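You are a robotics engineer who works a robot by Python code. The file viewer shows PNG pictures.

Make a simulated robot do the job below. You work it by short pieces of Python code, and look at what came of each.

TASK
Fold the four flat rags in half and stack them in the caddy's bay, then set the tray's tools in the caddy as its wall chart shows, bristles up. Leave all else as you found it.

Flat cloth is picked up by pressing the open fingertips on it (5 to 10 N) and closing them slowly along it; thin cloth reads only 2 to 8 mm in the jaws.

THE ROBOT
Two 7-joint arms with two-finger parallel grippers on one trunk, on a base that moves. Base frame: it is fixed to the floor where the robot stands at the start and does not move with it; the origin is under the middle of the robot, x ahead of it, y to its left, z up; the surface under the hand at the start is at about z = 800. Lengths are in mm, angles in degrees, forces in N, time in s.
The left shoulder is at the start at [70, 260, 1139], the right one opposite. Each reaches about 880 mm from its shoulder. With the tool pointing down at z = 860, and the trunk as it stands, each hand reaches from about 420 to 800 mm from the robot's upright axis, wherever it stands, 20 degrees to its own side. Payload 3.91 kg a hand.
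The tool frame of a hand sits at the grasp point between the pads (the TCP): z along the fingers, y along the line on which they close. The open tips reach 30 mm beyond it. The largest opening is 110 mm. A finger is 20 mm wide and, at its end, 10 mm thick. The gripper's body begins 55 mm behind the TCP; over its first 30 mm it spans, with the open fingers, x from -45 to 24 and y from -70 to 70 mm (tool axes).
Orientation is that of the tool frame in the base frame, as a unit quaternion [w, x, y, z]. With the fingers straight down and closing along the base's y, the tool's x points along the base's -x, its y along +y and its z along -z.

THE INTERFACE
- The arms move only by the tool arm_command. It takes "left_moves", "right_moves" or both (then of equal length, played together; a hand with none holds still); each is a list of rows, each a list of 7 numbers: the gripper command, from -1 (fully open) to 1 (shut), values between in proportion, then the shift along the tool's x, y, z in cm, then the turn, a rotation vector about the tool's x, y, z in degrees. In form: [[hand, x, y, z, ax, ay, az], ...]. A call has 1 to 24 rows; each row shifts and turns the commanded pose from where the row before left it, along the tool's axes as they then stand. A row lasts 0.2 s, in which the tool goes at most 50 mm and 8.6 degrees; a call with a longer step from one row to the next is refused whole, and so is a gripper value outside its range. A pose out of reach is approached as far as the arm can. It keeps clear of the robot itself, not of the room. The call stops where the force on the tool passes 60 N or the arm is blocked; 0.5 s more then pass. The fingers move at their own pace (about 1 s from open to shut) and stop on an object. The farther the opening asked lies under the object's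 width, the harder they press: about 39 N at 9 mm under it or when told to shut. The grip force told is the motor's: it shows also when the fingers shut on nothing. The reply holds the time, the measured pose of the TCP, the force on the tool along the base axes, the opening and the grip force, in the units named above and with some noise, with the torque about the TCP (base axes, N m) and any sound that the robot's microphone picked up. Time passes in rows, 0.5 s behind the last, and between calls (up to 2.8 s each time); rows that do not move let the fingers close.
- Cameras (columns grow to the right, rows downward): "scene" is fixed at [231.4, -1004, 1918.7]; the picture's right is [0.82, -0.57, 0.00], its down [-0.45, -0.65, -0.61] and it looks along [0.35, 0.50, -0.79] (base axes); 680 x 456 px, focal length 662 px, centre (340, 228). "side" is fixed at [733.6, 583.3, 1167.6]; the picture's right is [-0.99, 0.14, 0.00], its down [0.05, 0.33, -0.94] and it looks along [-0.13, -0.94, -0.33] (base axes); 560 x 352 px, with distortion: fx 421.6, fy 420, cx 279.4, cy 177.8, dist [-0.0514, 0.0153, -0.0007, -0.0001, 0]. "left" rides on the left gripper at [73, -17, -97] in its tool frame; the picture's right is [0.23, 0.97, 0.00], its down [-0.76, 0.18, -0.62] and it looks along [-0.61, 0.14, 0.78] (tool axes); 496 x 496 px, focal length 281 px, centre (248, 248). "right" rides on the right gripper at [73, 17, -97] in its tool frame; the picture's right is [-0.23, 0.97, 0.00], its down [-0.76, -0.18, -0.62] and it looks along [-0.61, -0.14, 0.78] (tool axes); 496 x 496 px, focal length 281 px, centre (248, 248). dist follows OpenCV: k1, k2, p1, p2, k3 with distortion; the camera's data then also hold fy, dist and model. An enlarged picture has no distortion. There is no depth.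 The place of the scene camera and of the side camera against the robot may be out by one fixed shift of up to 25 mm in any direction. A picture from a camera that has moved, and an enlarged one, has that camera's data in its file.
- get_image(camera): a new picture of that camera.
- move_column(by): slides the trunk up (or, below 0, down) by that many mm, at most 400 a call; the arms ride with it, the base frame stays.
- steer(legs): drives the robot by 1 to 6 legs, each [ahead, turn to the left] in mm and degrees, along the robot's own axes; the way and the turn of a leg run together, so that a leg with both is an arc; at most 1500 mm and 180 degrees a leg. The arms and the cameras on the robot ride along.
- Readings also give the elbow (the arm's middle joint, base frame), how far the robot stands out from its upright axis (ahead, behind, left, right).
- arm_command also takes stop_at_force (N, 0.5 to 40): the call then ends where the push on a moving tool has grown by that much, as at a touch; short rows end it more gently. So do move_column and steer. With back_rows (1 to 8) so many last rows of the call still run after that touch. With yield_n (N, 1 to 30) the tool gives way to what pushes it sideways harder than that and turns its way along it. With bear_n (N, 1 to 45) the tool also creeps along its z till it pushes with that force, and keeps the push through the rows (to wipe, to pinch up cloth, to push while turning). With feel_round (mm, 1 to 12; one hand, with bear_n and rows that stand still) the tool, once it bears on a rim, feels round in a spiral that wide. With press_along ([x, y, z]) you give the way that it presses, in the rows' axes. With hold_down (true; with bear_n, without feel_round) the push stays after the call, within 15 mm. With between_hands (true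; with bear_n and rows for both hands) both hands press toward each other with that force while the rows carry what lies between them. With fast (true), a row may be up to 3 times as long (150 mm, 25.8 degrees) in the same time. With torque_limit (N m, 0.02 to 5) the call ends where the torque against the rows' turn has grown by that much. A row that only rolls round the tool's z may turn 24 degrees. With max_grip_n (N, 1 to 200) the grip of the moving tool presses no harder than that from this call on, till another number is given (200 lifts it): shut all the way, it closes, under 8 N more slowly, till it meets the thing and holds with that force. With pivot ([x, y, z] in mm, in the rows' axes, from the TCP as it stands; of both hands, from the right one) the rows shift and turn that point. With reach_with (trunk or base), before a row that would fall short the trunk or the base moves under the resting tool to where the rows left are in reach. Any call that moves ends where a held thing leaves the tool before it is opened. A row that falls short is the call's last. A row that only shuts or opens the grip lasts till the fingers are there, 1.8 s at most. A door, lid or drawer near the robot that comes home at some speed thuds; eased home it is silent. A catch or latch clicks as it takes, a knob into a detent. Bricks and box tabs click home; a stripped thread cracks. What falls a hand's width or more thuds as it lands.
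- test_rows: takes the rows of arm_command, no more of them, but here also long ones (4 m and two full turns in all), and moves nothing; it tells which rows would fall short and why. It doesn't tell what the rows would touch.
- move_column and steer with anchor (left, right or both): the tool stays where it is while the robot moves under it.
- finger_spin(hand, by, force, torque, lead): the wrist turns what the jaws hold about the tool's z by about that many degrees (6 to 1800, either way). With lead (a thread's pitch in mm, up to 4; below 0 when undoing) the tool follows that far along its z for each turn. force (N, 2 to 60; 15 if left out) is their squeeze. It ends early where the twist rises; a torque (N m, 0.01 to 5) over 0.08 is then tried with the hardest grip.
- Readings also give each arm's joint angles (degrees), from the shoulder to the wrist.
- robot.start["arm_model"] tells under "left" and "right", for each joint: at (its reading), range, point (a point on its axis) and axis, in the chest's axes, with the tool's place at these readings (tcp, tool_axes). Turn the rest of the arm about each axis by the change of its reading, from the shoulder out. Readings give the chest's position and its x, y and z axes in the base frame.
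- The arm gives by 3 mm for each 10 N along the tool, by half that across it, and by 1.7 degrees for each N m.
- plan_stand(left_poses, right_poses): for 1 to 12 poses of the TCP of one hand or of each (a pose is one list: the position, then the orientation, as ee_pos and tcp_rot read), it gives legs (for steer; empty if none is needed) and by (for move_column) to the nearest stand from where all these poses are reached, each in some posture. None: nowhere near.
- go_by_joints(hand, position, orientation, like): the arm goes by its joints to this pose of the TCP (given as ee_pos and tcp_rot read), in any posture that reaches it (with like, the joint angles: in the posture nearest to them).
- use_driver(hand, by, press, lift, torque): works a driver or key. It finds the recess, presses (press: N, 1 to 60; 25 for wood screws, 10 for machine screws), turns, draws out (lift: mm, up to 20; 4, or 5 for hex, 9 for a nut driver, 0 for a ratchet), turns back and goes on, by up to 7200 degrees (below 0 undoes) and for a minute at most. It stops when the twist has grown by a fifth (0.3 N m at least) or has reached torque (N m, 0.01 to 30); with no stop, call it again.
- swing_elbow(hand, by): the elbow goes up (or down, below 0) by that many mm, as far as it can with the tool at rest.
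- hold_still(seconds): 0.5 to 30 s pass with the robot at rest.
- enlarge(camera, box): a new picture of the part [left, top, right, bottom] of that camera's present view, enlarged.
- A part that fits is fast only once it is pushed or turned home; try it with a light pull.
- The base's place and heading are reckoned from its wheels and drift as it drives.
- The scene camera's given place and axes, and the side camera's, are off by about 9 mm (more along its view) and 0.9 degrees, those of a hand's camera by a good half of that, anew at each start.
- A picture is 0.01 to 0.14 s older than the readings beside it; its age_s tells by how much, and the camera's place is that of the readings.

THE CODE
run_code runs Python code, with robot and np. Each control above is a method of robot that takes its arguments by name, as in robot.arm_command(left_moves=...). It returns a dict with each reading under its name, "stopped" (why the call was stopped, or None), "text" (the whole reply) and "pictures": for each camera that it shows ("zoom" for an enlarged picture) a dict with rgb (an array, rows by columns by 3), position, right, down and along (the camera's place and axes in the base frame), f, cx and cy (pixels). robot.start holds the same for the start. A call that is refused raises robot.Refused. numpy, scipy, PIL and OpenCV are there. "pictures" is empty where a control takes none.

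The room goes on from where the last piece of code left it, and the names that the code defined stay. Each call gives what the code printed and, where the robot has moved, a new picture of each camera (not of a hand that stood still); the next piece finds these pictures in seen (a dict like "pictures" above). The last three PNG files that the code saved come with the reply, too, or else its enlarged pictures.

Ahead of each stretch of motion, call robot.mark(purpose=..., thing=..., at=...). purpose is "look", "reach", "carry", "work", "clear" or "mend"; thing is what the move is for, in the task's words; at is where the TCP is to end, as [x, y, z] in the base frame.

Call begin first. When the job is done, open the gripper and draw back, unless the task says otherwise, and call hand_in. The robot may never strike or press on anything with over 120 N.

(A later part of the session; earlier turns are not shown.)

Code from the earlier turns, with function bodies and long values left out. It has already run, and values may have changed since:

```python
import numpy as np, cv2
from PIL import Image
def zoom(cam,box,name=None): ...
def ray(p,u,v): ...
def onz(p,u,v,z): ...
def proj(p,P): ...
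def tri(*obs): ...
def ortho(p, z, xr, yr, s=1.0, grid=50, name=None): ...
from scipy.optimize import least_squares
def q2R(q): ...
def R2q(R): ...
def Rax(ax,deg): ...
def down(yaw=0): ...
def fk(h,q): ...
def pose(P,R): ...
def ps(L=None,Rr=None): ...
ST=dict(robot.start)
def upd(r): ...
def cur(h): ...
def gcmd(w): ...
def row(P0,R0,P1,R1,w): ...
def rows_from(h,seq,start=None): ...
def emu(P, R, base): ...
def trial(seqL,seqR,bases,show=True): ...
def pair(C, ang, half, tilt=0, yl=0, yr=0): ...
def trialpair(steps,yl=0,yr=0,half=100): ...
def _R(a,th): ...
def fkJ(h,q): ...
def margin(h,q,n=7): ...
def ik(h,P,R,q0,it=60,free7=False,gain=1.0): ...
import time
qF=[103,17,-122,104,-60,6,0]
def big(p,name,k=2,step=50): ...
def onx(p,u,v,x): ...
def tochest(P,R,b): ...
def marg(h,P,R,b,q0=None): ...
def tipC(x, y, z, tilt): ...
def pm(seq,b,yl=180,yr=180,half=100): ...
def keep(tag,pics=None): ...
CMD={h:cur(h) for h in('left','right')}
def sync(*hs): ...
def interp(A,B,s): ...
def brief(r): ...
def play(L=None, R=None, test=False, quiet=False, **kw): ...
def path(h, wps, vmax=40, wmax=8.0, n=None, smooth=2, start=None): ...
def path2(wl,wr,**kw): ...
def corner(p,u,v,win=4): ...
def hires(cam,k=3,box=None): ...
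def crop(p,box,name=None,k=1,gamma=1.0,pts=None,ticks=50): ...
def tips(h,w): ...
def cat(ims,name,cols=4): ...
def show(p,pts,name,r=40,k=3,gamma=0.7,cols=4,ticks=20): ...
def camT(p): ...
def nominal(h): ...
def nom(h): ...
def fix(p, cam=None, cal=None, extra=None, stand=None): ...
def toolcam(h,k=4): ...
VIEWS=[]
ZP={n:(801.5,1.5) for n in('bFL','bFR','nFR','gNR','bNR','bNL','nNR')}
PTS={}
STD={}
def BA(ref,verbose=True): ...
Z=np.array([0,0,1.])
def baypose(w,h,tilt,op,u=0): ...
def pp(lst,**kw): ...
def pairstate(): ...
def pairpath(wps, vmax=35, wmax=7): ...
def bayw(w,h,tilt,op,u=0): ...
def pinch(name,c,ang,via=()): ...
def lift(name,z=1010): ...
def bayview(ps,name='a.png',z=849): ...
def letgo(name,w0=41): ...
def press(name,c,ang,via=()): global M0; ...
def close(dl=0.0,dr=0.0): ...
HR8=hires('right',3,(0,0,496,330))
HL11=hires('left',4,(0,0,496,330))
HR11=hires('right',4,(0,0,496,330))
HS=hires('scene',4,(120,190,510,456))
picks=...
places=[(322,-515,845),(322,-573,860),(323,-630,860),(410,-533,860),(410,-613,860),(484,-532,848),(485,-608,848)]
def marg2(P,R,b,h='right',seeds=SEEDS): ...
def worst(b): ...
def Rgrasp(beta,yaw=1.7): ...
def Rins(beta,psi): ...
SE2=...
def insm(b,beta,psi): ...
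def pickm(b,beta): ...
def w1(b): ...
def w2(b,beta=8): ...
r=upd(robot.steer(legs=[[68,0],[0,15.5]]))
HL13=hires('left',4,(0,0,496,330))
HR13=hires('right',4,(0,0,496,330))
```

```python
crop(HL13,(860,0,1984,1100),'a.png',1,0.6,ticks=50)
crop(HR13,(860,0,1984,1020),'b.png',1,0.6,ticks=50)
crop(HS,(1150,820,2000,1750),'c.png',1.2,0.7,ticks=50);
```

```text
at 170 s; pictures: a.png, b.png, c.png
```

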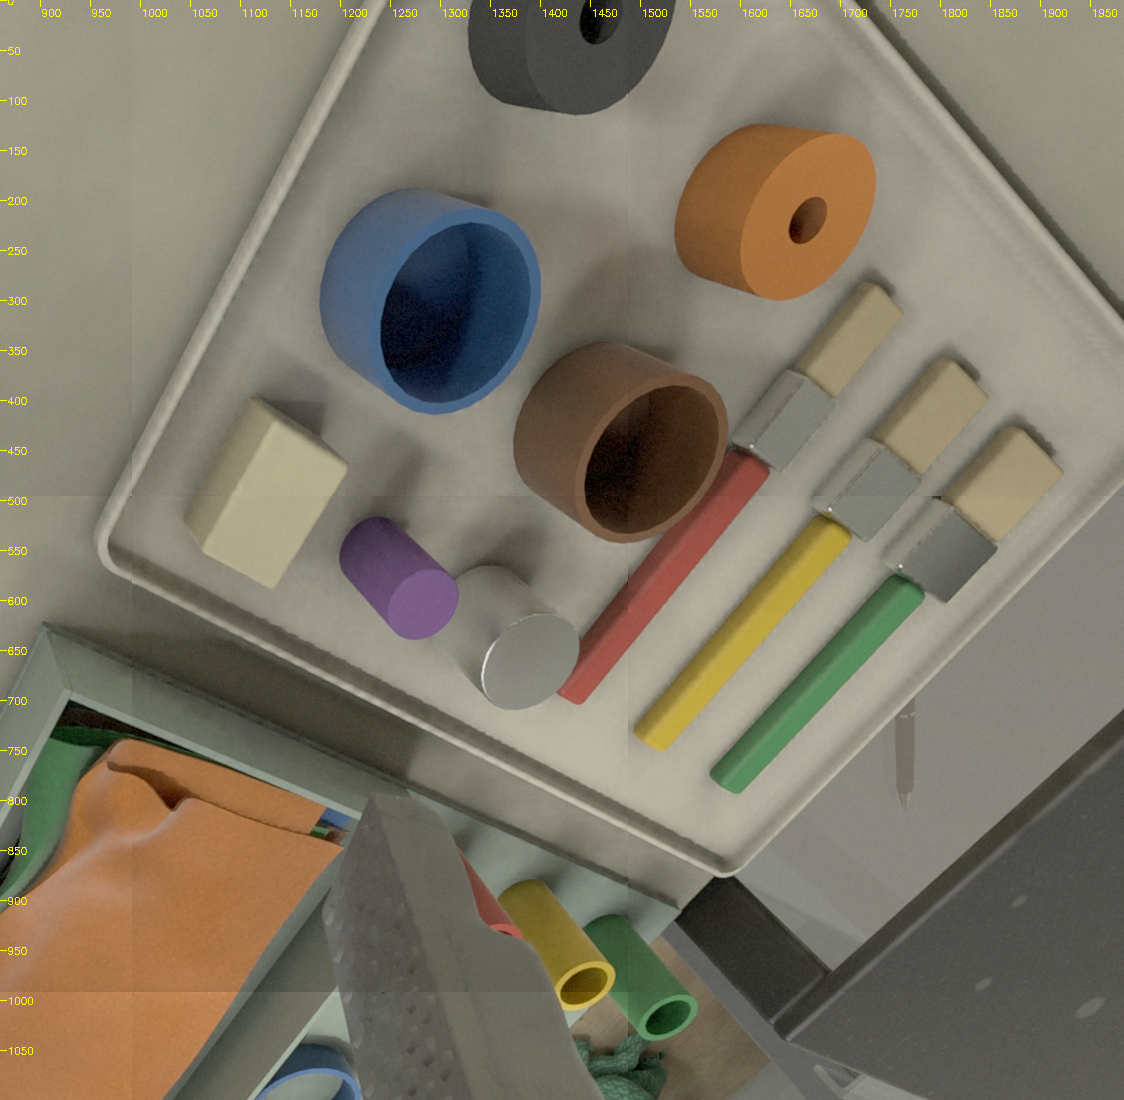

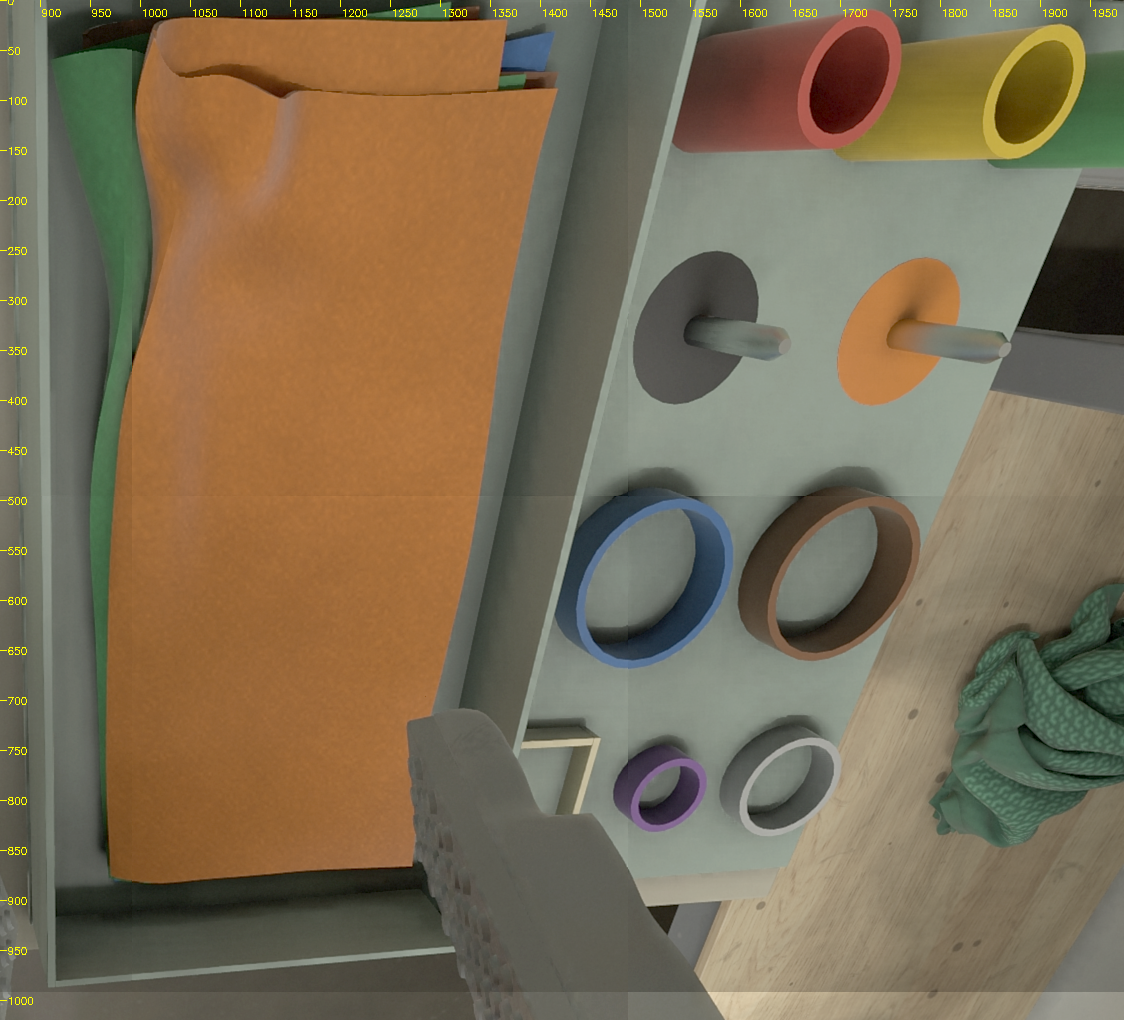

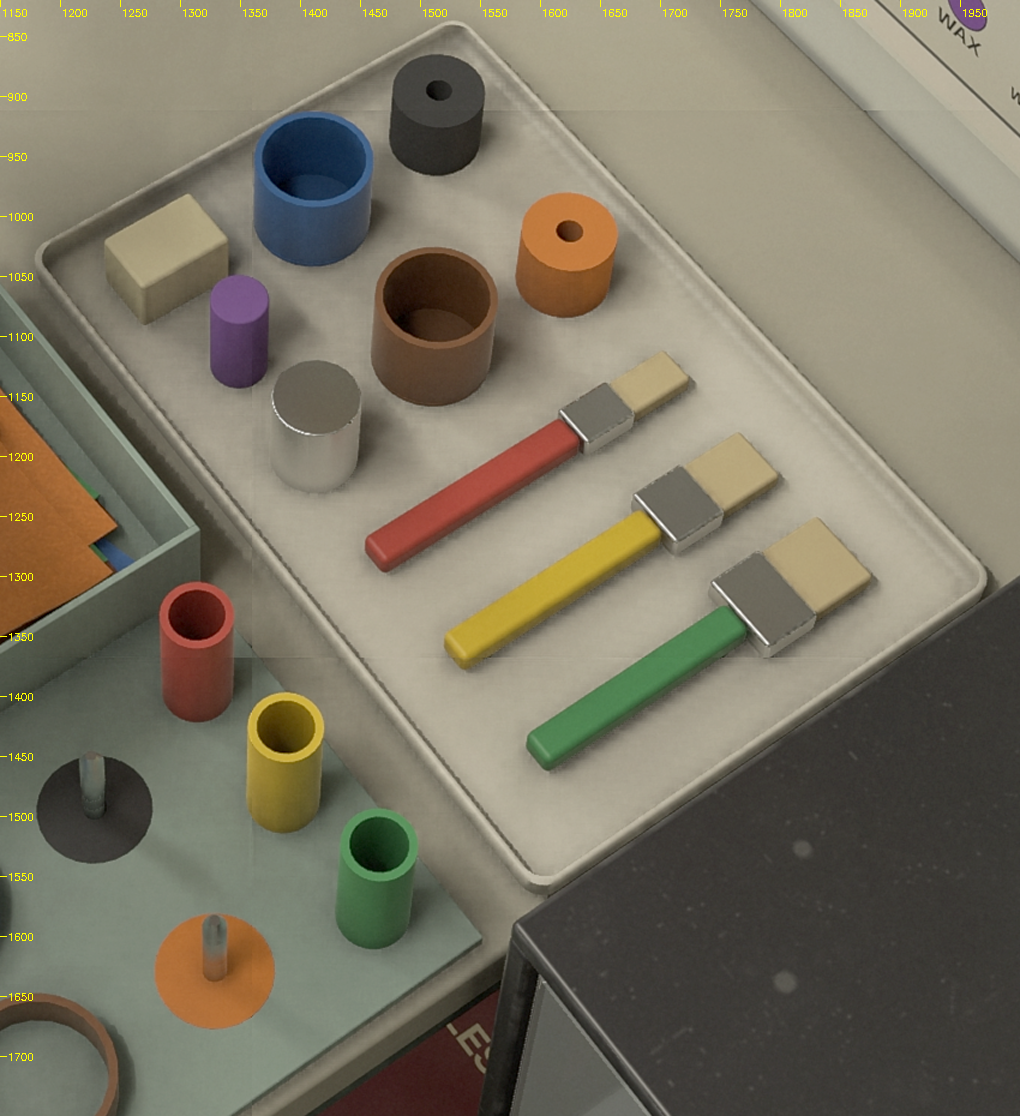

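```python
def s_(x,y): return (1150+x/1.2,820+y/1.2)
def s2(x,y): return (540+x/1.2,980+y/1.2)
VIEWS.append((HS,'scene',None,dict(kDrum=s_(438,90),bPot=s_(313,160),oDrum=s_(569,231),nPot=s_(436,297),wax=s_(239,298),weight=s_(316,397),rTube=s_(197,615),yTube=s_(285,725),gTube=s_(378,844),kPeg=s_(93,757),oPeg=s_(215,919),kDisc=s_(95,809),oDisc=s_(215,971),bayFR=s_(200,529),cFL=s_(190,196),cFR=s_(227,242),cNR=s_(143,289),cNL=s_(106,241),cab=s_(517,926),bayFL=s2(693,44),bayNL=s2(26,419),bayNR=s2(233,766),bRing=s2(647,716),fFL=s2(453,728),fFR=s2(509,806),fNL=s2(324,810)),1.5))
VIEWS.append((HL13,'left',10,dict(bayFL=(928,688),cFL=(1133,413),cFR=(1207,463),cNR=(1133,587),cNL=(1063,549),wax=(1283,604),weight=(1391,661),bPot=(1319,311),nPot=(1510,457),oDrum=(1667,219),kDrum=(1459,15),yTube=(1445,986),gTube=(1528,1017),cab=(1646,1036)),2.0))
VIEWS.append((HR13,'right',10,dict(rTube=(1709,80),yTube=(1894,92),kPeg=(1644,344),oPeg=(1865,349),kDisc=(1556,328),oDisc=(1758,332),bRing=(1514,583),nRing=(1703,578),pRing=(1528,794),gRing=(1649,787),fFR=(1460,739),bayNL=(908,987)),2.0))
ZP.update(kDisc=(804.5,2),oDisc=(804.5,2),bayFL=(849,3),bayFR=(849,3),bayNL=(849,3),bayNR=(849,3),nRing=(822,4),pRing=(820,4),gRing=(820,4),fFL=(812,4),fNL=(812,4))
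t0=time.time(); BA(10); print(time.time()-t0)
def over(p,name,k=0.55,names=None,cam=None,stand=None):
    q=fix(p,cam,stand=stand); im=crop(p,(0,0,p['rgb'].shape[1],int(p['rgb'].shape[0]*0.72)),None,k,0.6,ticks=0)
    for n in names or PTS:
        if (PTS[n]-q['position'])@q['along']<20: continue
        u,v=proj(q,PTS[n])*k
        if 0<u<im.shape[1] and 0<v<im.shape[0]: cv2.drawMarker(im,(int(u),int(v)),(255,0,255),0,7,1); cv2.putText(im,n,(int(u)+3,int(v)-3),0,0.33,(255,255,0),1)
    Image.fromarray(im).save(name)
over(HR11,'a.png'); over(HL11,'b.png'); over(HR8,'c.png',0.75)
```

```text
left [-0.3  0.   0.3 -0.   0.3 -0.1 -0.3  0. ] [ 2.3  0.8 -0.7  0.5 -1.4 -1. ]
right [ 0.3  0.1 -0.3  0.  -0.1 -0.   0.1 -0.1] [-1.  -0.6 -0.4  1.1  1.3 -0.5  1.   0. ]
0 left {} rms 0.19
1 right {} rms 0.41
2 left {} rms 0.64
3 scene {} rms 0.50
4 left {} rms 0.42
5 right {} rms 0.65
{'left': [-0.77, 3.09, -0.21, 0.05, -0.1, -0.43], 'right': [-8.18, 0.59, -4.49, -0.16, -0.2, -0.16], 'scene': [2.56, -4.86, 11.13, -0.14, -0.35, -0.61], 'side': [-0.0, 0.0, 0.0, -0.0, 0.0, -0.0]} [ 23.06  25.02  45.59 -62.39   9.7   30.07   0.19] {1: [-0.0, 0.0, 0.0]}
{'bFL': [530.2, -40.5, 801.4], 'bFR': [528.5, -288.4, 801.3], 'bNL': [280.8, -36.9, 802.2], 'bNR': [279.7, -284.1, 801.8], 'bPot': [709.7, -354.7, 846.5], 'bRing': [407.1, -536.2, 820.3], 'bayFL': [565.7, -307.8, 850.0], 'bayFR': [570.7, -476.5, 849.0], 'bayNL': [268.5, -315.0, 849.9], 'bayNR': [272.6, -482.5, 849.0], 'cFL': [662.5, -330.0, 828.5], 'cFR': [662.1, -359.2, 829.5], 'cNL': [619.5, -331.5, 831.6], 'cNR': [619.6, -360.0, 830.7], 'cab': [566.3, -680.8, 874.6], 'fFL': [346.7, -496.6, 812.0], 'fFR': [348.1, -536.3, 818.0], 'fNL': [293.4, -498.1, 812.0], 'gNR': [561.8, -280.2, 801.5], 'gRing': [324.6, -630.8, 820.0], 'gTube': [547.6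, -625.5, 863.7], 'kDisc': [485.3, -533.3, 804.5], 'kDrum': [778.0, -348.3, 837.2], 'kPeg': [485.5, -533.7, 848.2], 'nFR': [525.9, -15.5, 801.5], 'nNR': [275.8, -10.5, 801.5], 'nPot': [710.7, -438.9, 845.8], 'nRing': [410.3, -613.0, 822.0], 'oDisc': [487.3, -611.4, 804.1], 'oDrum': [779.9, -438.4, 836.6], 'oPeg': [487.4, -611.2, 849.6], 'pRing': [323.4, -574.0, 820.0], 'rTube': [544.8, -513.7, 864.1], 'wax': [641.5, -398.0, 852.1], 'weight': [642.7, -451.3, 846.7], 'yTube': [546.3, -569.3, 864.7]}
0.9566175937652588
at 170 s; pictures: a.png, b.png, c.png
```

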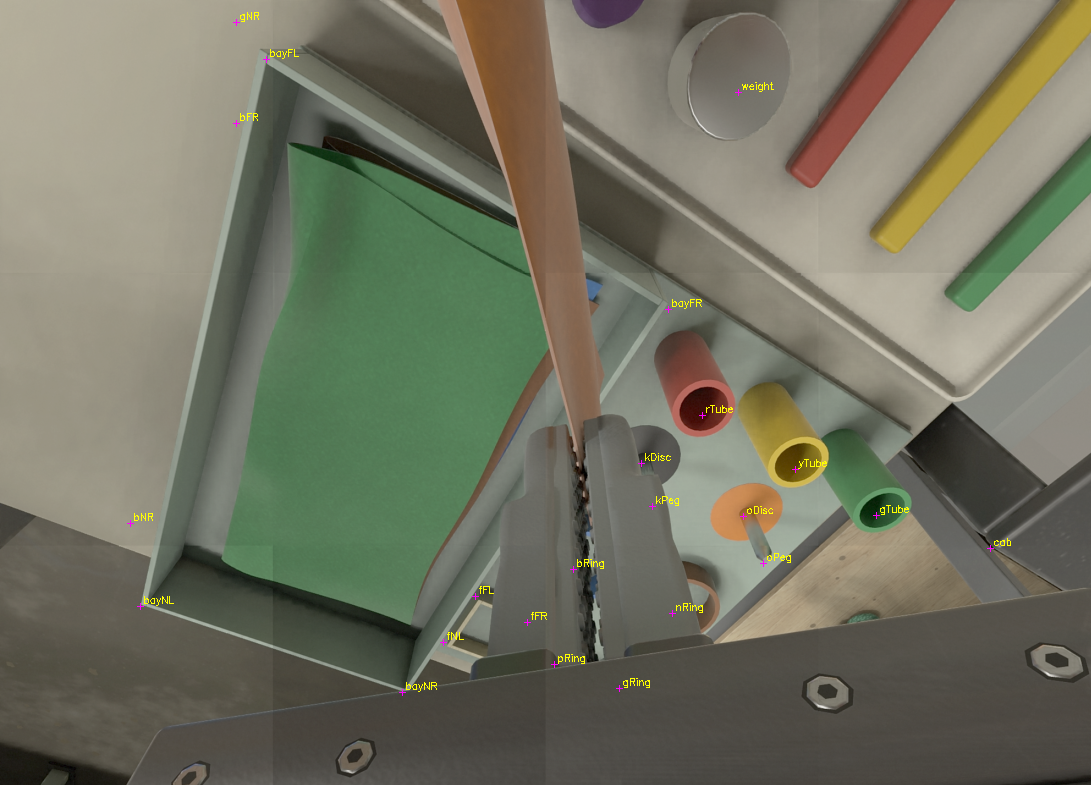

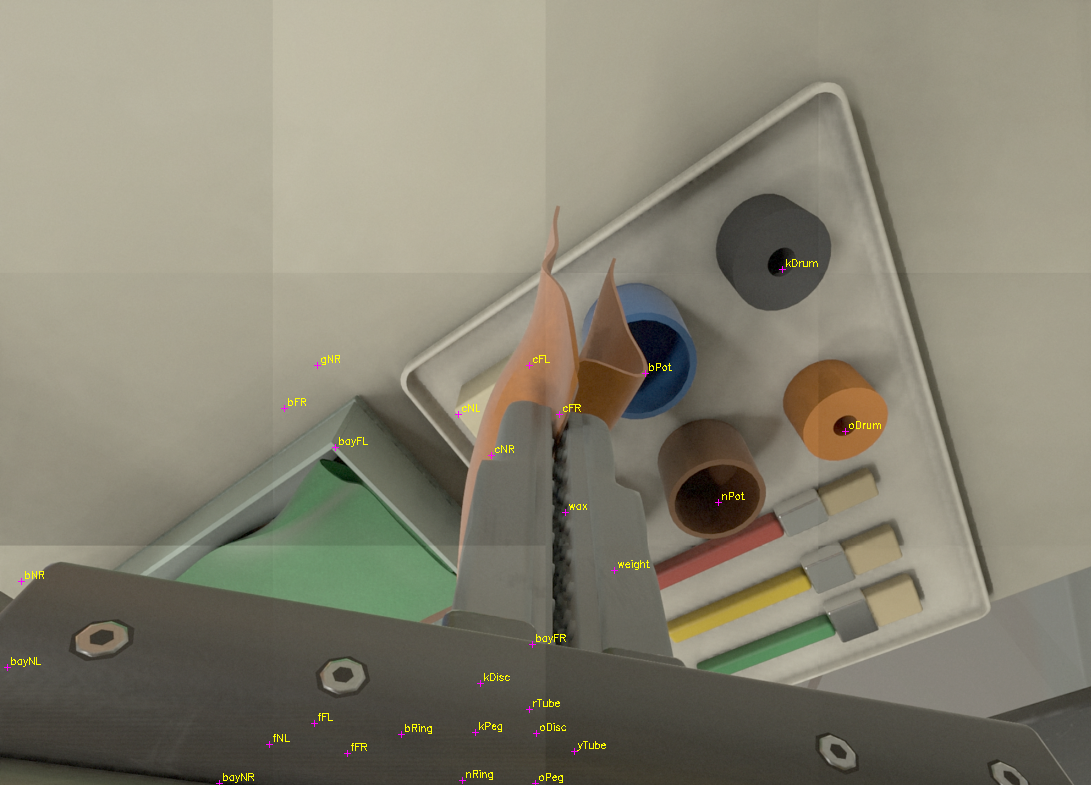

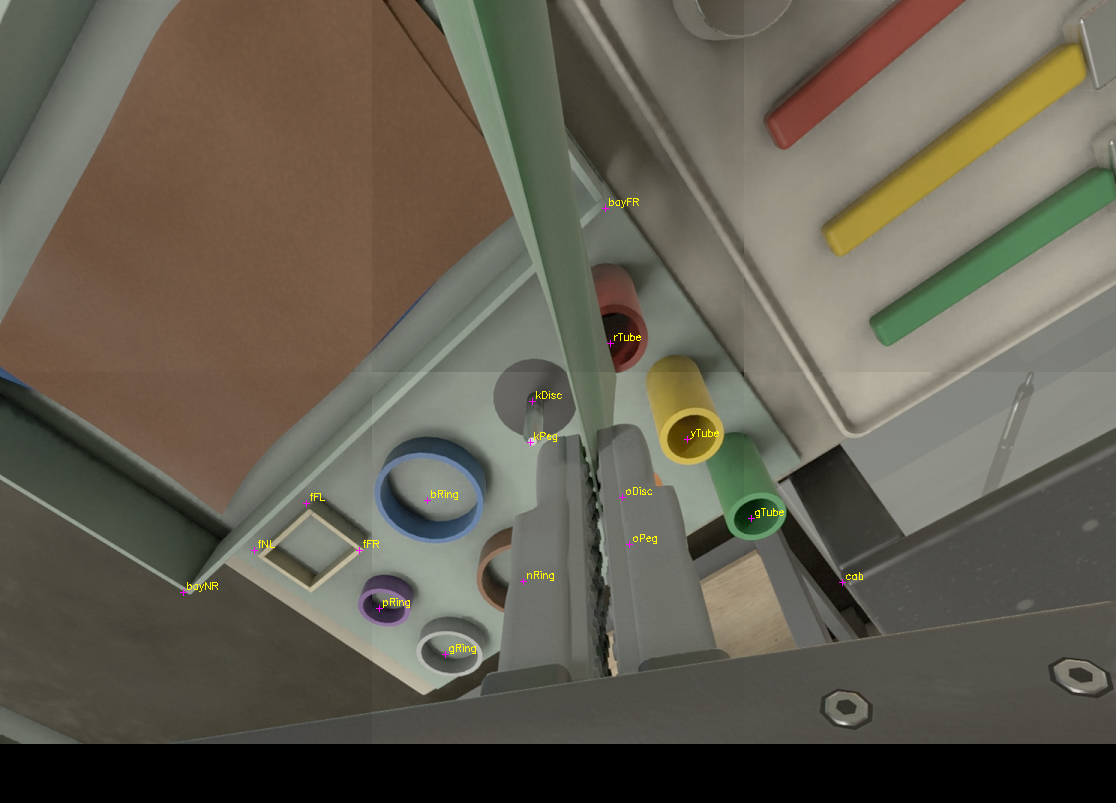

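```python
def sc_(d,k): return {n:(u/k,v/k) for n,(u,v) in d.items()}
VIEWS.append((HR8,'right',8,sc_(dict(fFL=(312,507),fFR=(361,548),fNR=(310,591),fNL=(258,553),bRing=(431,497),pRing=(384,606),gRing=(449,653),yTube=(691,436),gTube=(755,516),kPeg=(533,441),kDisc=(535,398),bayNR=(190,593),bayFR=(607,204)),0.75),1.8))
VIEWS.append((HR11,'right',9,sc_(dict(bayFL=(266,55),bayFR=(667,301),bayNL=(143,604),bayNR=(405,692),rTube=(703,408),yTube=(798,462),gTube=(882,509),oPeg=(766,560),oDisc=(747,511),weight=(739,76)),0.55),2.2))
VIEWS.append((HL11,'left',9,sc_(dict(kDrum=(781,262),oDrum=(845,425),nPot=(717,498),bayFL=(331,444)),0.55),2.2))
for n in('nRing','pRing','gRing','fFL','fNL'): ZP.pop(n)
ZP['fNR']=(817,3)
EX=BA(10)
from scipy.ndimage import map_coordinates, gaussian_filter
def smooth(p):
    if 'sm' not in p: p['sm']=gaussian_filter(p['rgb'].astype(np.float32)**0.6,(1.0,1.0,0))
    return p['sm']
def edges(p,pts3,tan3,rng):
    uv=proj(p,pts3); t=proj(p,pts3+tan3*0.1)-uv; t/=np.linalg.norm(t,axis=1)[:,None]; nrm=np.stack([t[:,1],-t[:,0]],1)
    s=np.arange(-rng-1,rng+1.01,0.5); G=uv[:,None,:]+nrm[:,None,:]*s[None,:,None]; im=smooth(p)
    prof=np.stack([map_coordinates(im[...,c],[G[...,1]-.5,G[...,0]-.5],order=1,mode='nearest') for c in range(3)],-1)
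    g=np.linalg.norm(prof[:,4:]-prof[:,:-4],axis=-1); ss=s[2:-2]
    g=g*np.exp(-0.25*(ss/rng)**2); k=g.argmax(1); st=g.max(1)
    w=np.clip(g-0.7*st[:,None],0,None)*(np.abs(ss[None]-ss[k][:,None])<=2); off=(w*ss).sum(1)/np.maximum(w.sum(1),1e-9)
    H,W=im.shape[:2]; ok=(uv[:,0]>3)&(uv[:,0]<W-3)&(uv[:,1]>3)&(uv[:,1]<H-3)&(st>0.5)&(k>0)&(k<len(ss)-1)
    return uv+nrm*off[:,None],nrm,ok,st
def fitc(ps,c,radii,freez=False,freer=True,rng_mm=(2.5,1.3,0.8),arc=None,name=None,Rm=None):
    ps=ps if isinstance(ps,list) else [ps]; th=np.radians(np.arange(0,360,4.) if arc is None else np.arange(arc[0],arc[1],3.))
    Rm=np.eye(3) if Rm is None else Rm
    U=np.stack([np.cos(th),np.sin(th),0*th],1)@Rm.T; Tn=np.stack([-np.sin(th),np.cos(th),0*th],1)@Rm.T
    c=np.array(c,float); radii=np.array(radii,float)
    for it,rm in enumerate(rng_mm):
        D=[]
        for p in ps:
            smooth(p); px=p['f']/np.linalg.norm(c-p['position'])
            for j,r in enumerate(radii): D.append((p,j)+edges(p,c+U*r,Tn,max(2.5,rm*px))+(px,))
        fr=freer and it>0
        def un(x): return c+Rm@np.array([x[0],x[1],x[2] if freez else 0]),radii+(x[3:] if fr else 0)
        def res(x):
            cc,rr=un(x); return np.concatenate([(((proj(p,cc+U*rr[j])-e)*n).sum(1)/px*np.clip(st/2,0.3,1))[ok] for p,j,e,n,ok,st,px in D]+[x*1e-3])
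        s=least_squares(res,np.zeros(3+len(radii)),loss='cauchy',f_scale=0.12*rm+0.05); c,radii=un(s.x); q=np.mean(np.abs(s.fun)<0.25)
    ims=[]
    for p in ps:
        uv=np.concatenate([proj(p,c+U*r) for r in radii]); a=uv.min(0)-25; b=uv.max(0)+25; k=300/max(b-a)
        im=crop(p,(a[0],a[1],b[0],b[1]),None,k,0.6,ticks=0); o=np.maximum(a.astype(int),0)
        for u,v in uv[::2]: cv2.circle(im,(int(round((u-o[0])*k-.5)),int(round((v-o[1])*k-.5))),1,(255,0,255),-1)
        ims.append(im)
    if name is not None: name.extend(ims)
    return c,radii,round(q,2)
def fx(j): 
    v=VIEWS[j]; smooth(v[0]); return fix(v[0],v[1],extra=EX.get(j),stand=STD.get(v[2]))
IM=[]
for n,js,rad in(('wax',[3,4],[11]),('weight',[3,4,7],[17]),('bPot',[3,4],[25,22]),('nPot',[3,4,8],[25,22]),('oDrum',[3,4,8],[20,5.5]),('pRing',[5,6],[17,14]),('gRing',[5,6],[23,20]),('bRing',[3,5,6],[31,28]),('yTube',[3,5,7],[14,10.5])):
    c,rr,q=fitc([fx(j) for j in js],PTS[n],rad,freez=True,rng_mm=(1.4,1.2,0.8,0.6),name=IM); print(n,np.round(c,1),np.round(rr*2,1),q)
cat(IM,'a.png',6)
```

```text
left [-0.4  0.   0.5  0.   0.4 -0.1 -0.5  0.1] [ 2.3  0.4 -0.9  0.3 -1.6 -1.3]
right [ 0.4 -0.  -0.5 -0.  -0.2  0.   0.2 -0. ] [-0.6 -0.5 -0.1  1.2  1.8 -0.5  1.6 -0.1]
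0 left {} rms 0.16
1 right {} rms 0.36
2 left {} rms 0.64
3 scene {} rms 0.69
4 left {} rms 0.62
5 right {} rms 0.70
6 right {} rms 0.75
7 right {} rms 0.87
8 left {} rms 0.61
{'left': [-0.9, 3.34, -0.01, 0.13, -0.05, -0.42], 'right': [-8.04, 0.88, -4.31, -0.05, -0.27, -0.18], 'scene': [-4.33, -9.46, 13.95, -0.33, -0.07, -0.87], 'side': [-0.0, 0.0, -0.0, 0.0, -0.0, 0.0]} [ 22.81  25.02  45.57 -62.33   9.67  30.04   0.15] {1: [0.0, -0.0, 0.0], 8: [1.05, 2.18, -0.21], 9: [0.98, 1.27, -0.35]}
{'bFL': [530.1, -40.4, 801.3], 'bFR': [528.6, -288.3, 801.3], 'bNL': [281.0, -36.7, 802.1], 'bNR': [279.9, -284.0, 801.6], 'bPot': [709.8, -354.4, 847.1], 'bRing': [408.2, -535.2, 819.7], 'bayFL': [565.6, -308.3, 849.5], 'bayFR': [571.1, -475.5, 849.0], 'bayNL': [269.3, -315.1, 849.2], 'bayNR': [273.7, -482.8, 849.6], 'cFL': [662.7, -329.9, 828.8], 'cFR': [662.3, -358.9, 830.0], 'cNL': [619.8, -331.4, 831.8], 'cNR': [619.9, -359.8, 831.0], 'cab': [567.1, -679.2, 875.3], 'fFL': [347.6, -498.0, 815.1], 'fFR': [349.0, -535.2, 817.7], 'fNL': [294.4, -498.8, 814.3], 'fNR': [296.2, -536.7, 817.0], 'gNR': [561.8, -280.1, 801.5], 'gRing': [325.3, -630.7, 818.8], 'gTube': [548.4, -624.3, 864.5], 'kDisc': [486.2, -532.2, 804.3], 'kDrum': [778.1, -348.0, 838.0], 'kPeg': [486.1, -532.8, 848.7], 'nFR': [525.9, -15.4, 801.5], 'nNR': [276.1, -10.4, 801.5], 'nPot': [710.8, -438.2, 846.7], 'nRing': [410.8, -613.7, 820.0], 'oDisc': [488.4, -610.4, 804.0], 'oDrum': [779.9, -437.7, 837.7], 'oPeg': [488.0, -609.9, 850.1], 'pRing': [324.1, -573.8, 818.8], 'rTube': [545.3, -512.7, 864.6], 'wax': [641.8, -397.5, 852.7], 'weight': [643.6, -450.3, 847.4], 'yTube': [547.0, -568.2, 865.2]}
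wax [ 641.6 -398.   852.6] [23.5] 0.82
weight [ 642.9 -450.9  848. ] [34.6] 0.69
bPot [ 708.6 -354.2  848.1] [49.5 43.3] 0.76
nPot [ 710.  -439.   847.9] [49.6 43.2] 0.84
oDrum [ 779.8 -438.1  837.8] [39.7 11.2] 0.85
pRing [ 323.2 -574.6  818.8] [32.8 26.3] 0.74
gRing [ 324.7 -631.6  818.6] [44.9 38.3] 0.67
bRing [ 407.9 -535.1  819.7] [62.5 56.4] 0.51
yTube [ 546.7 -568.8  864.7] [27.7 21.2] 0.84
at 170 s; pictures: a.png
```

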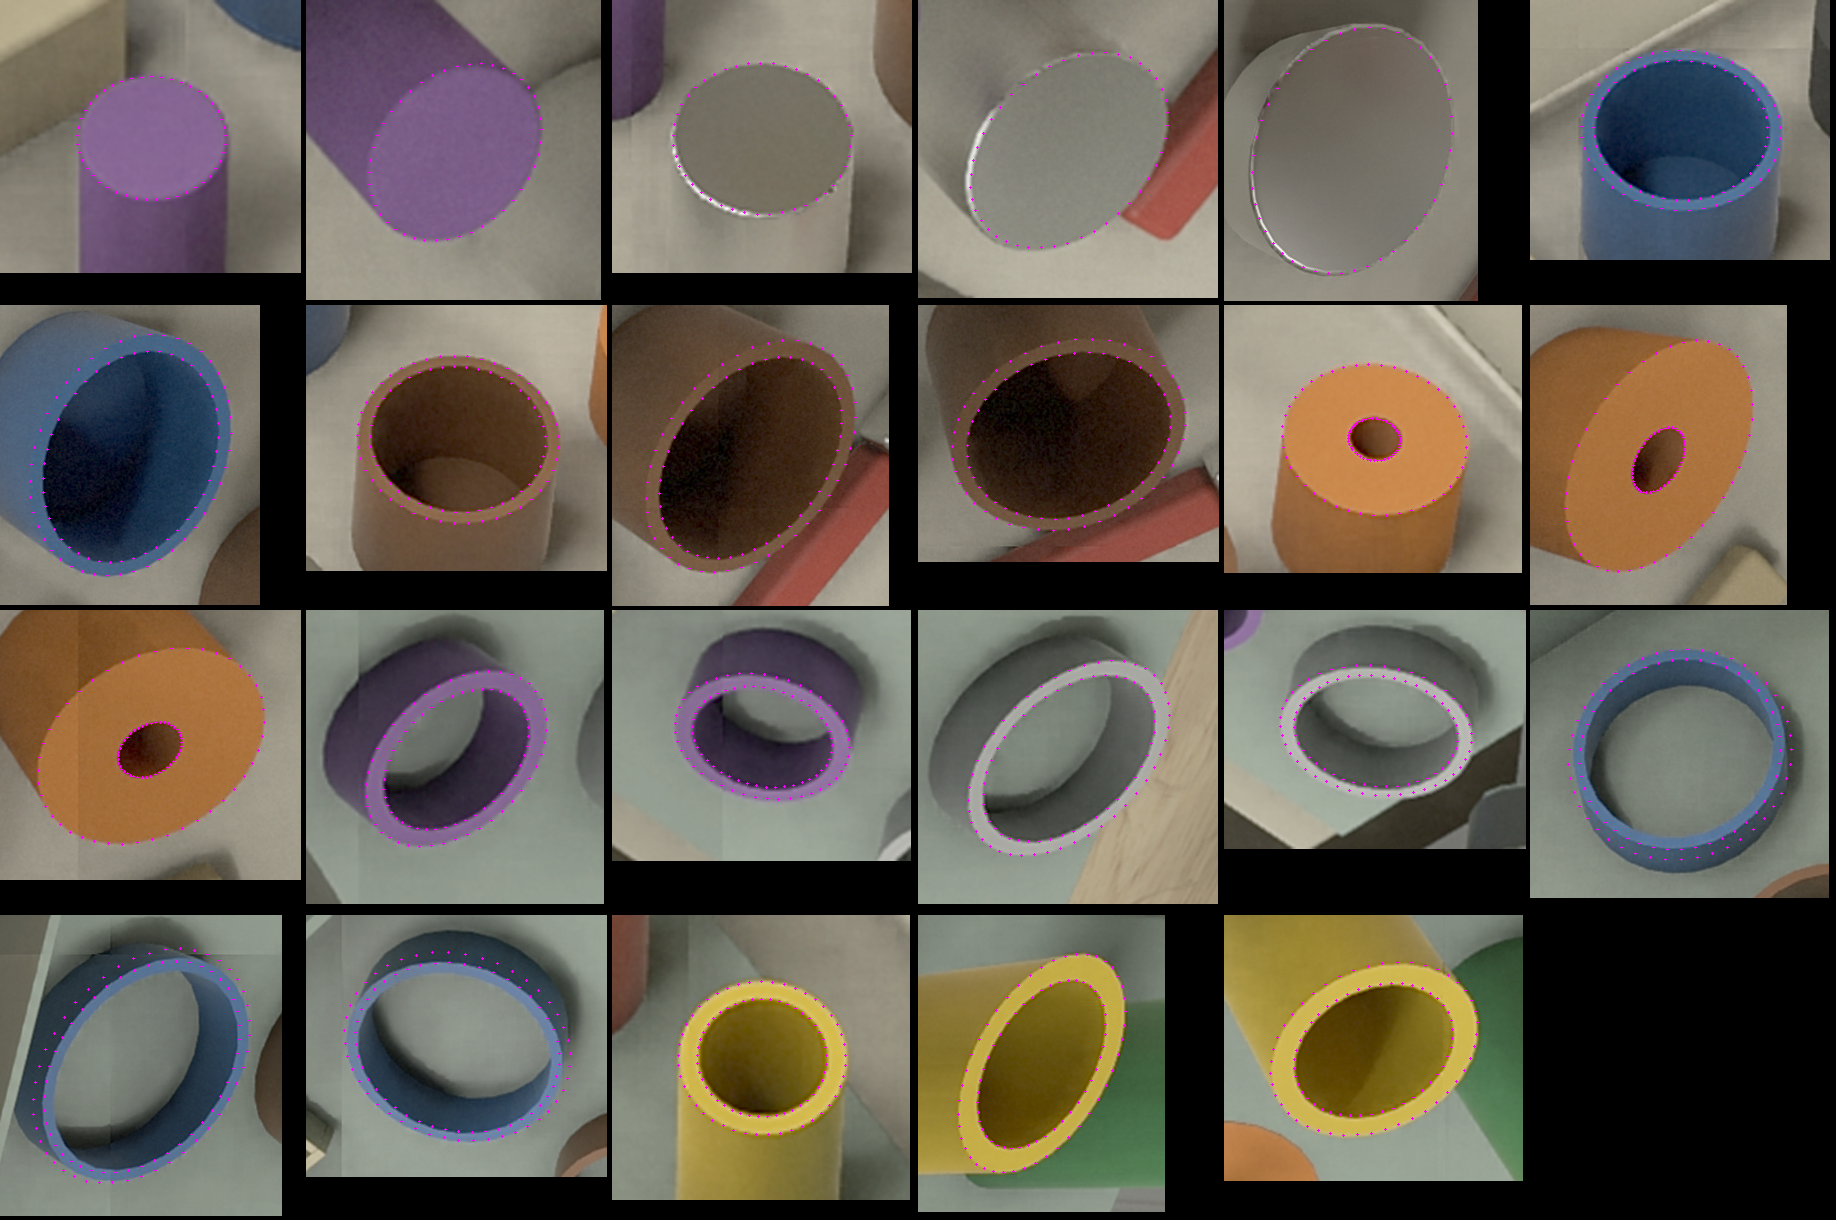

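```python
YAW=181.4
crepe=np.array([641.2,-345.3])
wl=[(np.array([615,60,1087.]),down(197),56)]
wr=[(np.array([600,-338,960.]),down(YAW+2),44),(np.r_[crepe,890],down(YAW),42)]
L=path('left',wl,vmax=40); R=path('right',wr,vmax=36)
n=max(len(L),len(R)+2); L=L+[L[-1]]*(n-len(L)); R=[CMD['right']+(56,)]*(n-len(R))+R
t=play(L,R,test=True)
if 'every row' in t['text']:
    robot.mark(purpose='reach',thing='crepe',at=[641,-345,890])
    r=play(L,R); sync()
    H1=hires('right',4,(0,0,496,330)); q=fix(H1)
    ortho(q,831,(590,700),(-420,-300),7,grid=10,name='a.png')
    IM=[]
    for n_,c,rad in(('wax',[641.6,-398,852.8],[11.8]),('weight',[642.9,-450.9,848],[17.5])):
        print(n_,fitc(q,c,rad,freer=False,name=IM))
    cat(IM,'b.png')
```

```text
TEST 12 every row is in reach
t=173.1 stopped=None
left P=[613.9, 60.8, 1087.1] F=[0.3, 0.0, 0.1] M=[0.0, 0.05, -0.01] w=56.1 gf=0.0 q=[132, 46, -127, 134, -67, 16, 29]
right P=[640.5, -344.4, 890.1] F=[-0.5, -0.2, 0.3] M=[0.03, -0.06, 0.01] w=42.6 gf=0.0 q=[96, -1, -127, 77, -55, 14, -31]
left joints allow a turn about the tool's z of: [200.0, -140.0]
right joints allow a turn about the tool's z of: [220.0, -150.0]
robot x, y, heading: [129.8, -98.4, -19.7]
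chest position: [133.3, -97.4, 1257.1]
wax (array([ 642.05634432, -397.61231663,  852.8       ]), array([11.8]), np.float64(0.88))
weight (array([ 643.08531476, -450.63532768,  848.        ]), array([17.5]), np.float64(0.56))
at 173 s; pictures: scene, right, left, side, a.png, b.png
```

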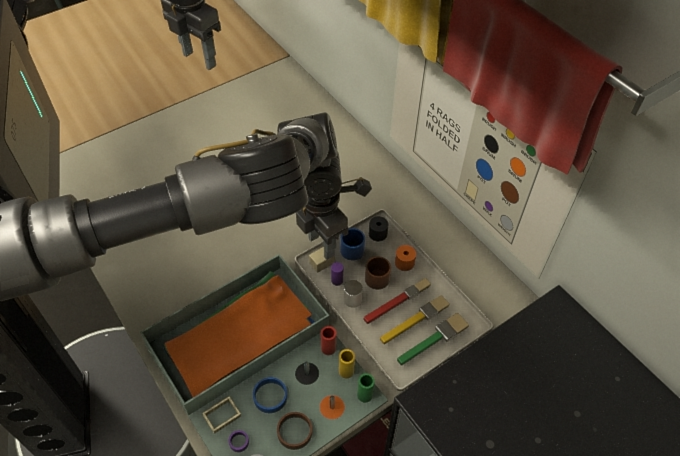

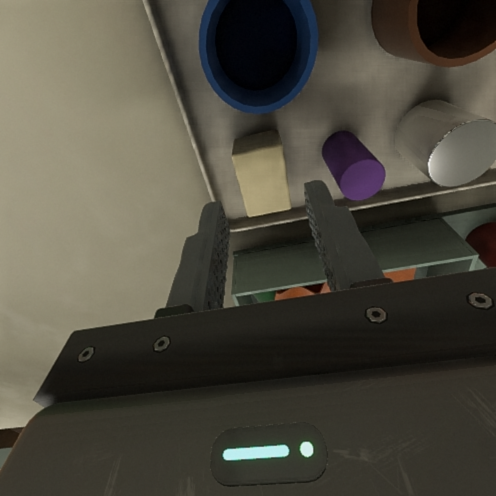

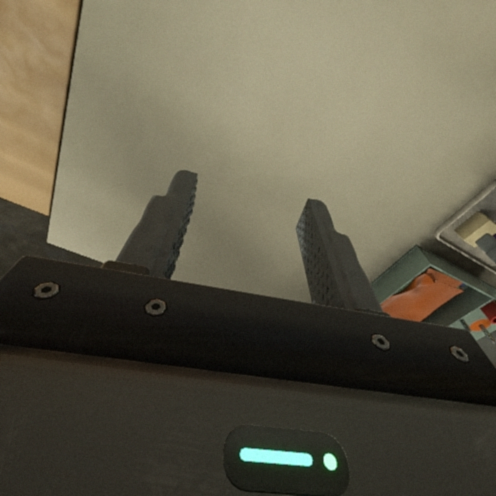

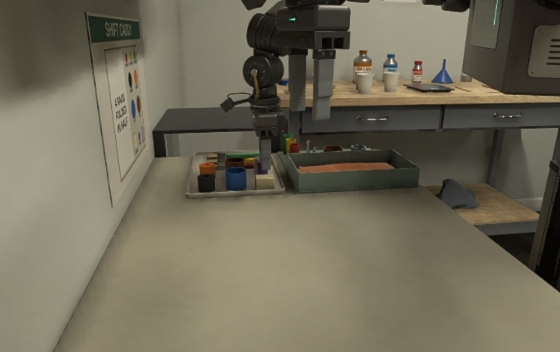

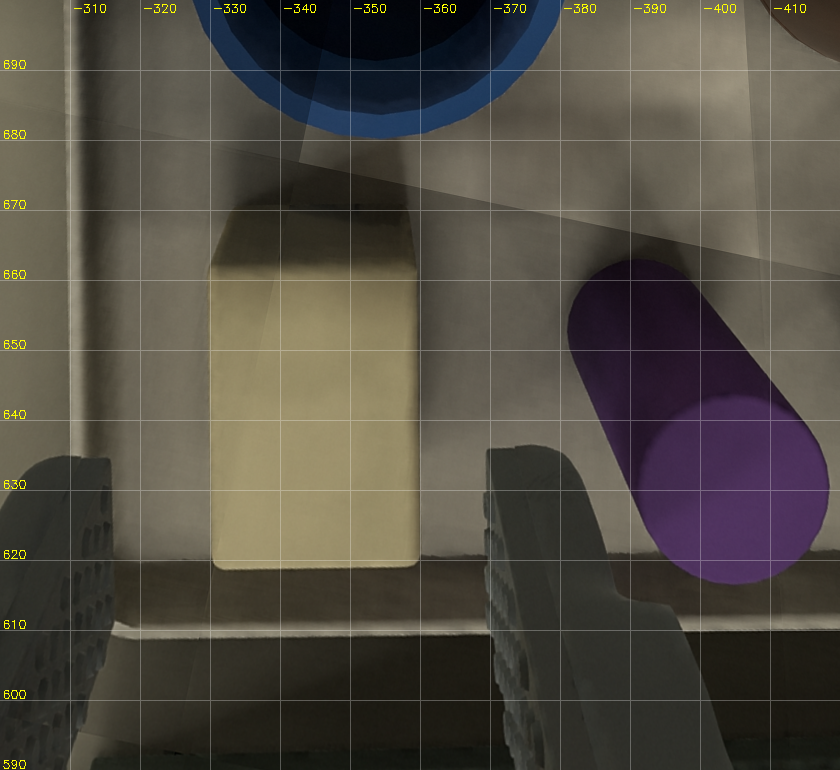

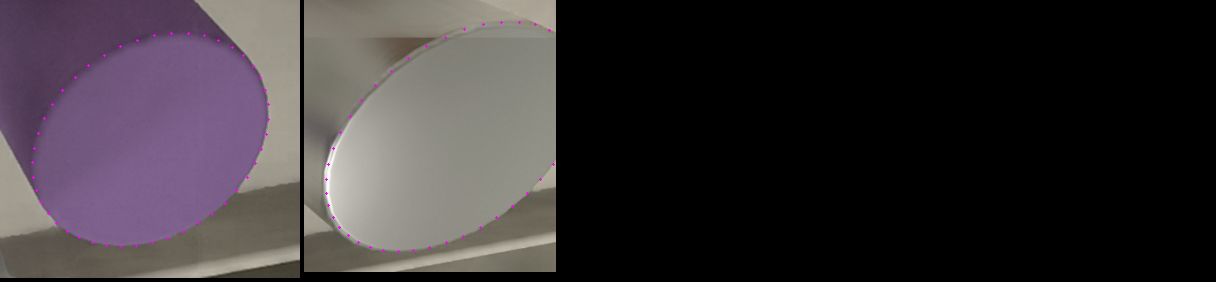

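```python
def go(wps,vmax=40,test=True,h='right',**kw):
    s=path(h,wps,vmax=vmax); a={'L' if h=='left' else 'R':s}
    if test:
        t=play(test=True,**a)
        if 'every row' not in t['text']: raise RuntimeError('not in reach')
    r=play(**a,**kw)
    if r['stopped'] and 'stop_at_force' not in kw: raise RuntimeError('stopped '+str(r['stopped']))
    return r
def grip(force=20):
    r=play(None,[CMD['right']+(0,)],max_grip_n=force); return r
Rg=down(180.7)
robot.mark(purpose='reach',thing='crepe',at=[640.8,-345,848.5])
go([(np.array([640.8,-345,848.5]),Rg,40)],vmax=20)
r=grip(20)
```

```text
TEST 4 every row is in reach
t=174.2 stopped=None
left P=[614.2, 60.9, 1087.0] F=[0.3, 0.0, 0.2] M=[-0.01, 0.04, -0.01] w=56.1 gf=0.1 q=[132, 46, -127, 134, -67, 16, 29]
right P=[641.7, -344.5, 848.6] F=[-0.5, 0.0, 0.0] M=[0.01, -0.07, 0.0] w=39.7 gf=0.0 q=[91, -2, -129, 72, -53, 12, -33]
right joints allow a turn about the tool's z of: [220.0, -150.0]
robot x, y, heading: [129.8, -98.4, -19.7]
chest position: [133.7, -97.2, 1257.1]
t=175.3 stopped=None
left P=[613.9, 60.8, 1087.0] F=[0.3, 0.0, 0.1] M=[0.0, 0.05, -0.01] w=56.1 gf=0.1 q=[132, 46, -127, 134, -67, 16, 29]
right P=[641.4, -344.3, 849.1] F=[0.3, 0.2, 1.1] M=[-0.03, -0.03, -0.02] w=28.3 gf=18.0 q=[91, -2, -128, 72, -53, 12, -33]
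left_mean force: [0.29, -0.08, 0.12]
right_mean force: [-0.2, 0.03, 0.47]
right joints allow a turn about the tool's z of: [220.0, -150.0]
robot x, y, heading: [129.8, -98.4, -19.7]
chest position: [133.4, -97.3, 1257.1]
at 175 s; pictures: scene, right, side
```

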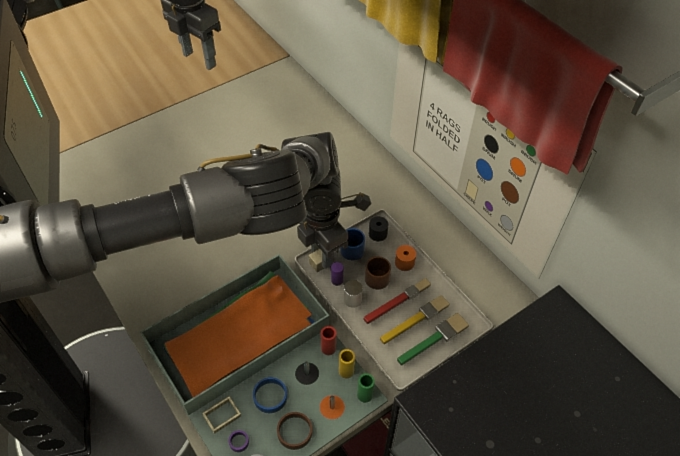

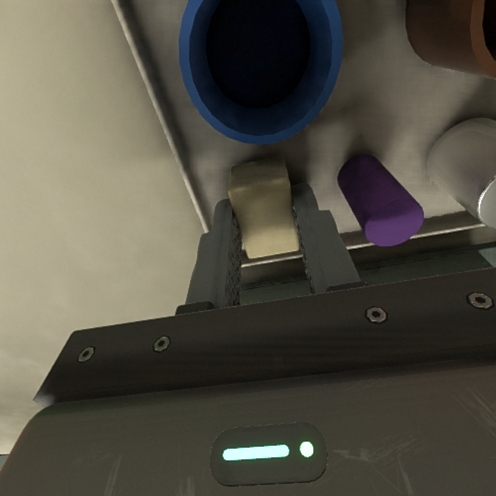

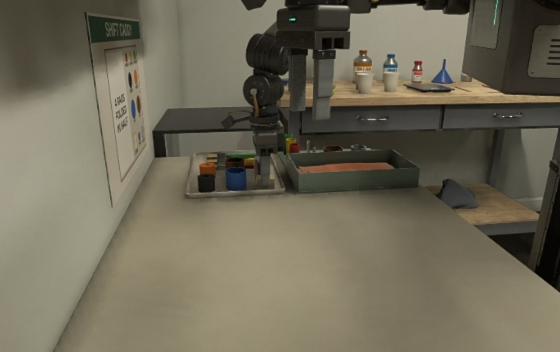

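```python
Rp=down(181.3); fc=np.array([321.8,-517.2])
robot.mark(purpose='carry',thing='crepe',at=[321.8,-517.2,850])
r=go([(np.array([638,-346,895.]),Rg,0),(np.array([595,-368,920.]),Rg,0),(np.array([345,-512,920.]),Rp,0),(np.r_[fc,903],Rp,0),(np.r_[fc,873],Rp,0)],vmax=38)
H2=hires('right',4,(124,0,372,330)); q=fix(H2); P=cur('right')[0]
a=ortho(q,816,(285,375),(-550,-480),7,grid=10); b_=ortho(q,P[2]-18.1,(285,375),(-550,-480),7,grid=10)
cat([(255*(x/255.)**.7).astype(np.uint8) for x in(a,b_)],'a.png',2)
```

```text
TEST 13 every row is in reach
t=178.4 stopped=None
left P=[614.1, 60.9, 1087.1] F=[0.3, 0.2, 0.1] M=[-0.04, 0.04, -0.01] w=56.1 gf=0.1 q=[132, 46, -127, 134, -67, 16, 29]
right P=[322.9, -517.8, 871.9] F=[0.0, 0.3, -0.2] M=[-0.04, 0.01, 0.01] w=28.1 gf=17.3 q=[90, 53, -125, 135, -64, -24, -34]
right joints allow a turn about the tool's z of: [200.0, -130.0]
robot x, y, heading: [129.8, -98.4, -19.7]
chest position: [133.6, -97.2, 1257.7]
at 178 s; pictures: scene, right, side, a.png
```

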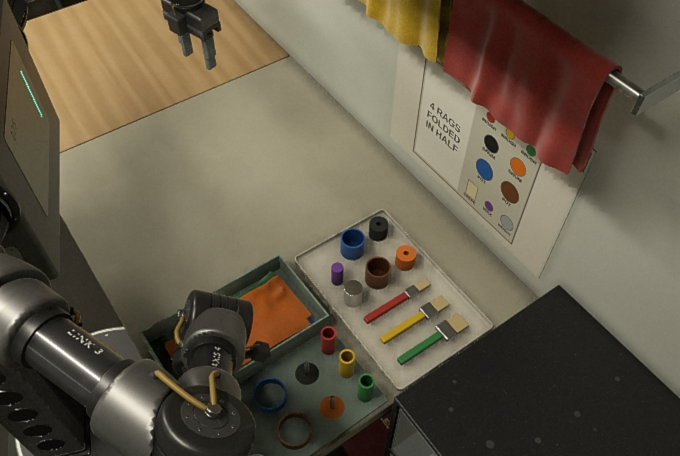

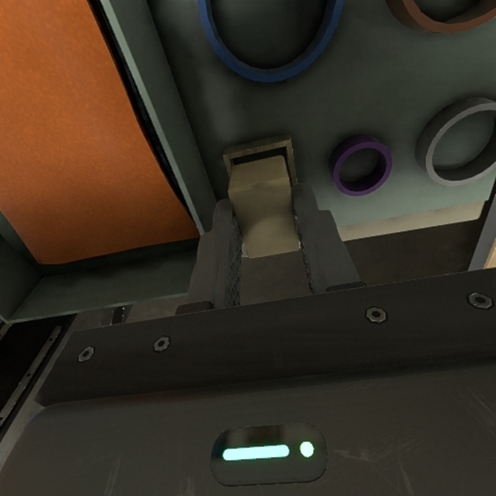

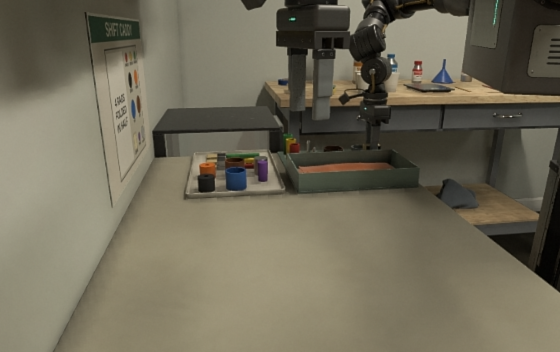

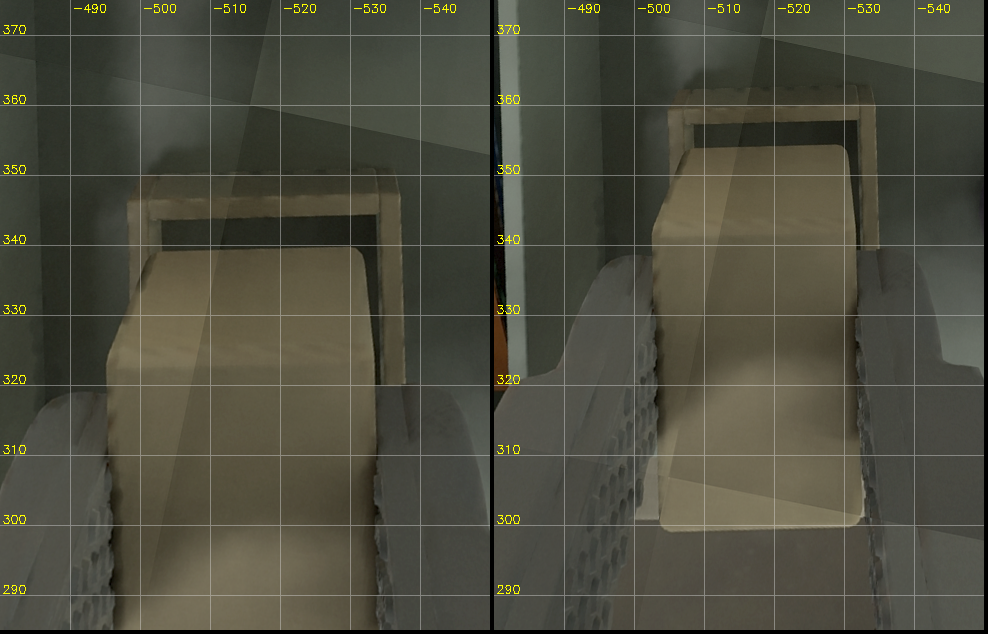

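```python
def lower(dxy,dz,step=6,force=5):
    P,R=CMD['right']; P=P+np.r_[dxy,0]; n=int(np.ceil(dz/step))
    s=[(P-Z*1.0,R,0)]+[(P-Z*(1+(dz-1)*(i+1)/n),R,0) for i in range(n)]
    return play(None,s,stop_at_force=force)
r=lower([-0.9,-0.4],23.2)
zoom('right',[180,110,350,280],'a.png');
```

```text
t=180.3 stopped=stopped in row 5 (right hand): the force on the tool changed by as much as was asked; the commanded pose now lies on the row's line, as far along as the tool got
left P=[613.8, 60.7, 1087.0] F=[0.4, -0.2, -0.2] M=[0.03, 0.06, 0.0] w=56.1 gf=0.1 q=[132, 46, -127, 134, -67, 16, 29]
right P=[322.0, -518.5, 850.8] F=[-0.3, -0.1, 0.9] M=[0.0, -0.04, 0.01] w=28.1 gf=17.4 q=[86, 53, -125, 133, -61, -26, -37]
right joints allow a turn about the tool's z of: [210.0, -130.0]
robot x, y, heading: [129.8, -98.4, -19.7]
chest position: [133.3, -97.4, 1257.4]
stopped in row 5 (right hand): the force on the tool changed by as much as was asked; the commanded pose now lies on the row's line, as far along as the tool got
at 180 s; pictures: scene, right, side, a.png
```

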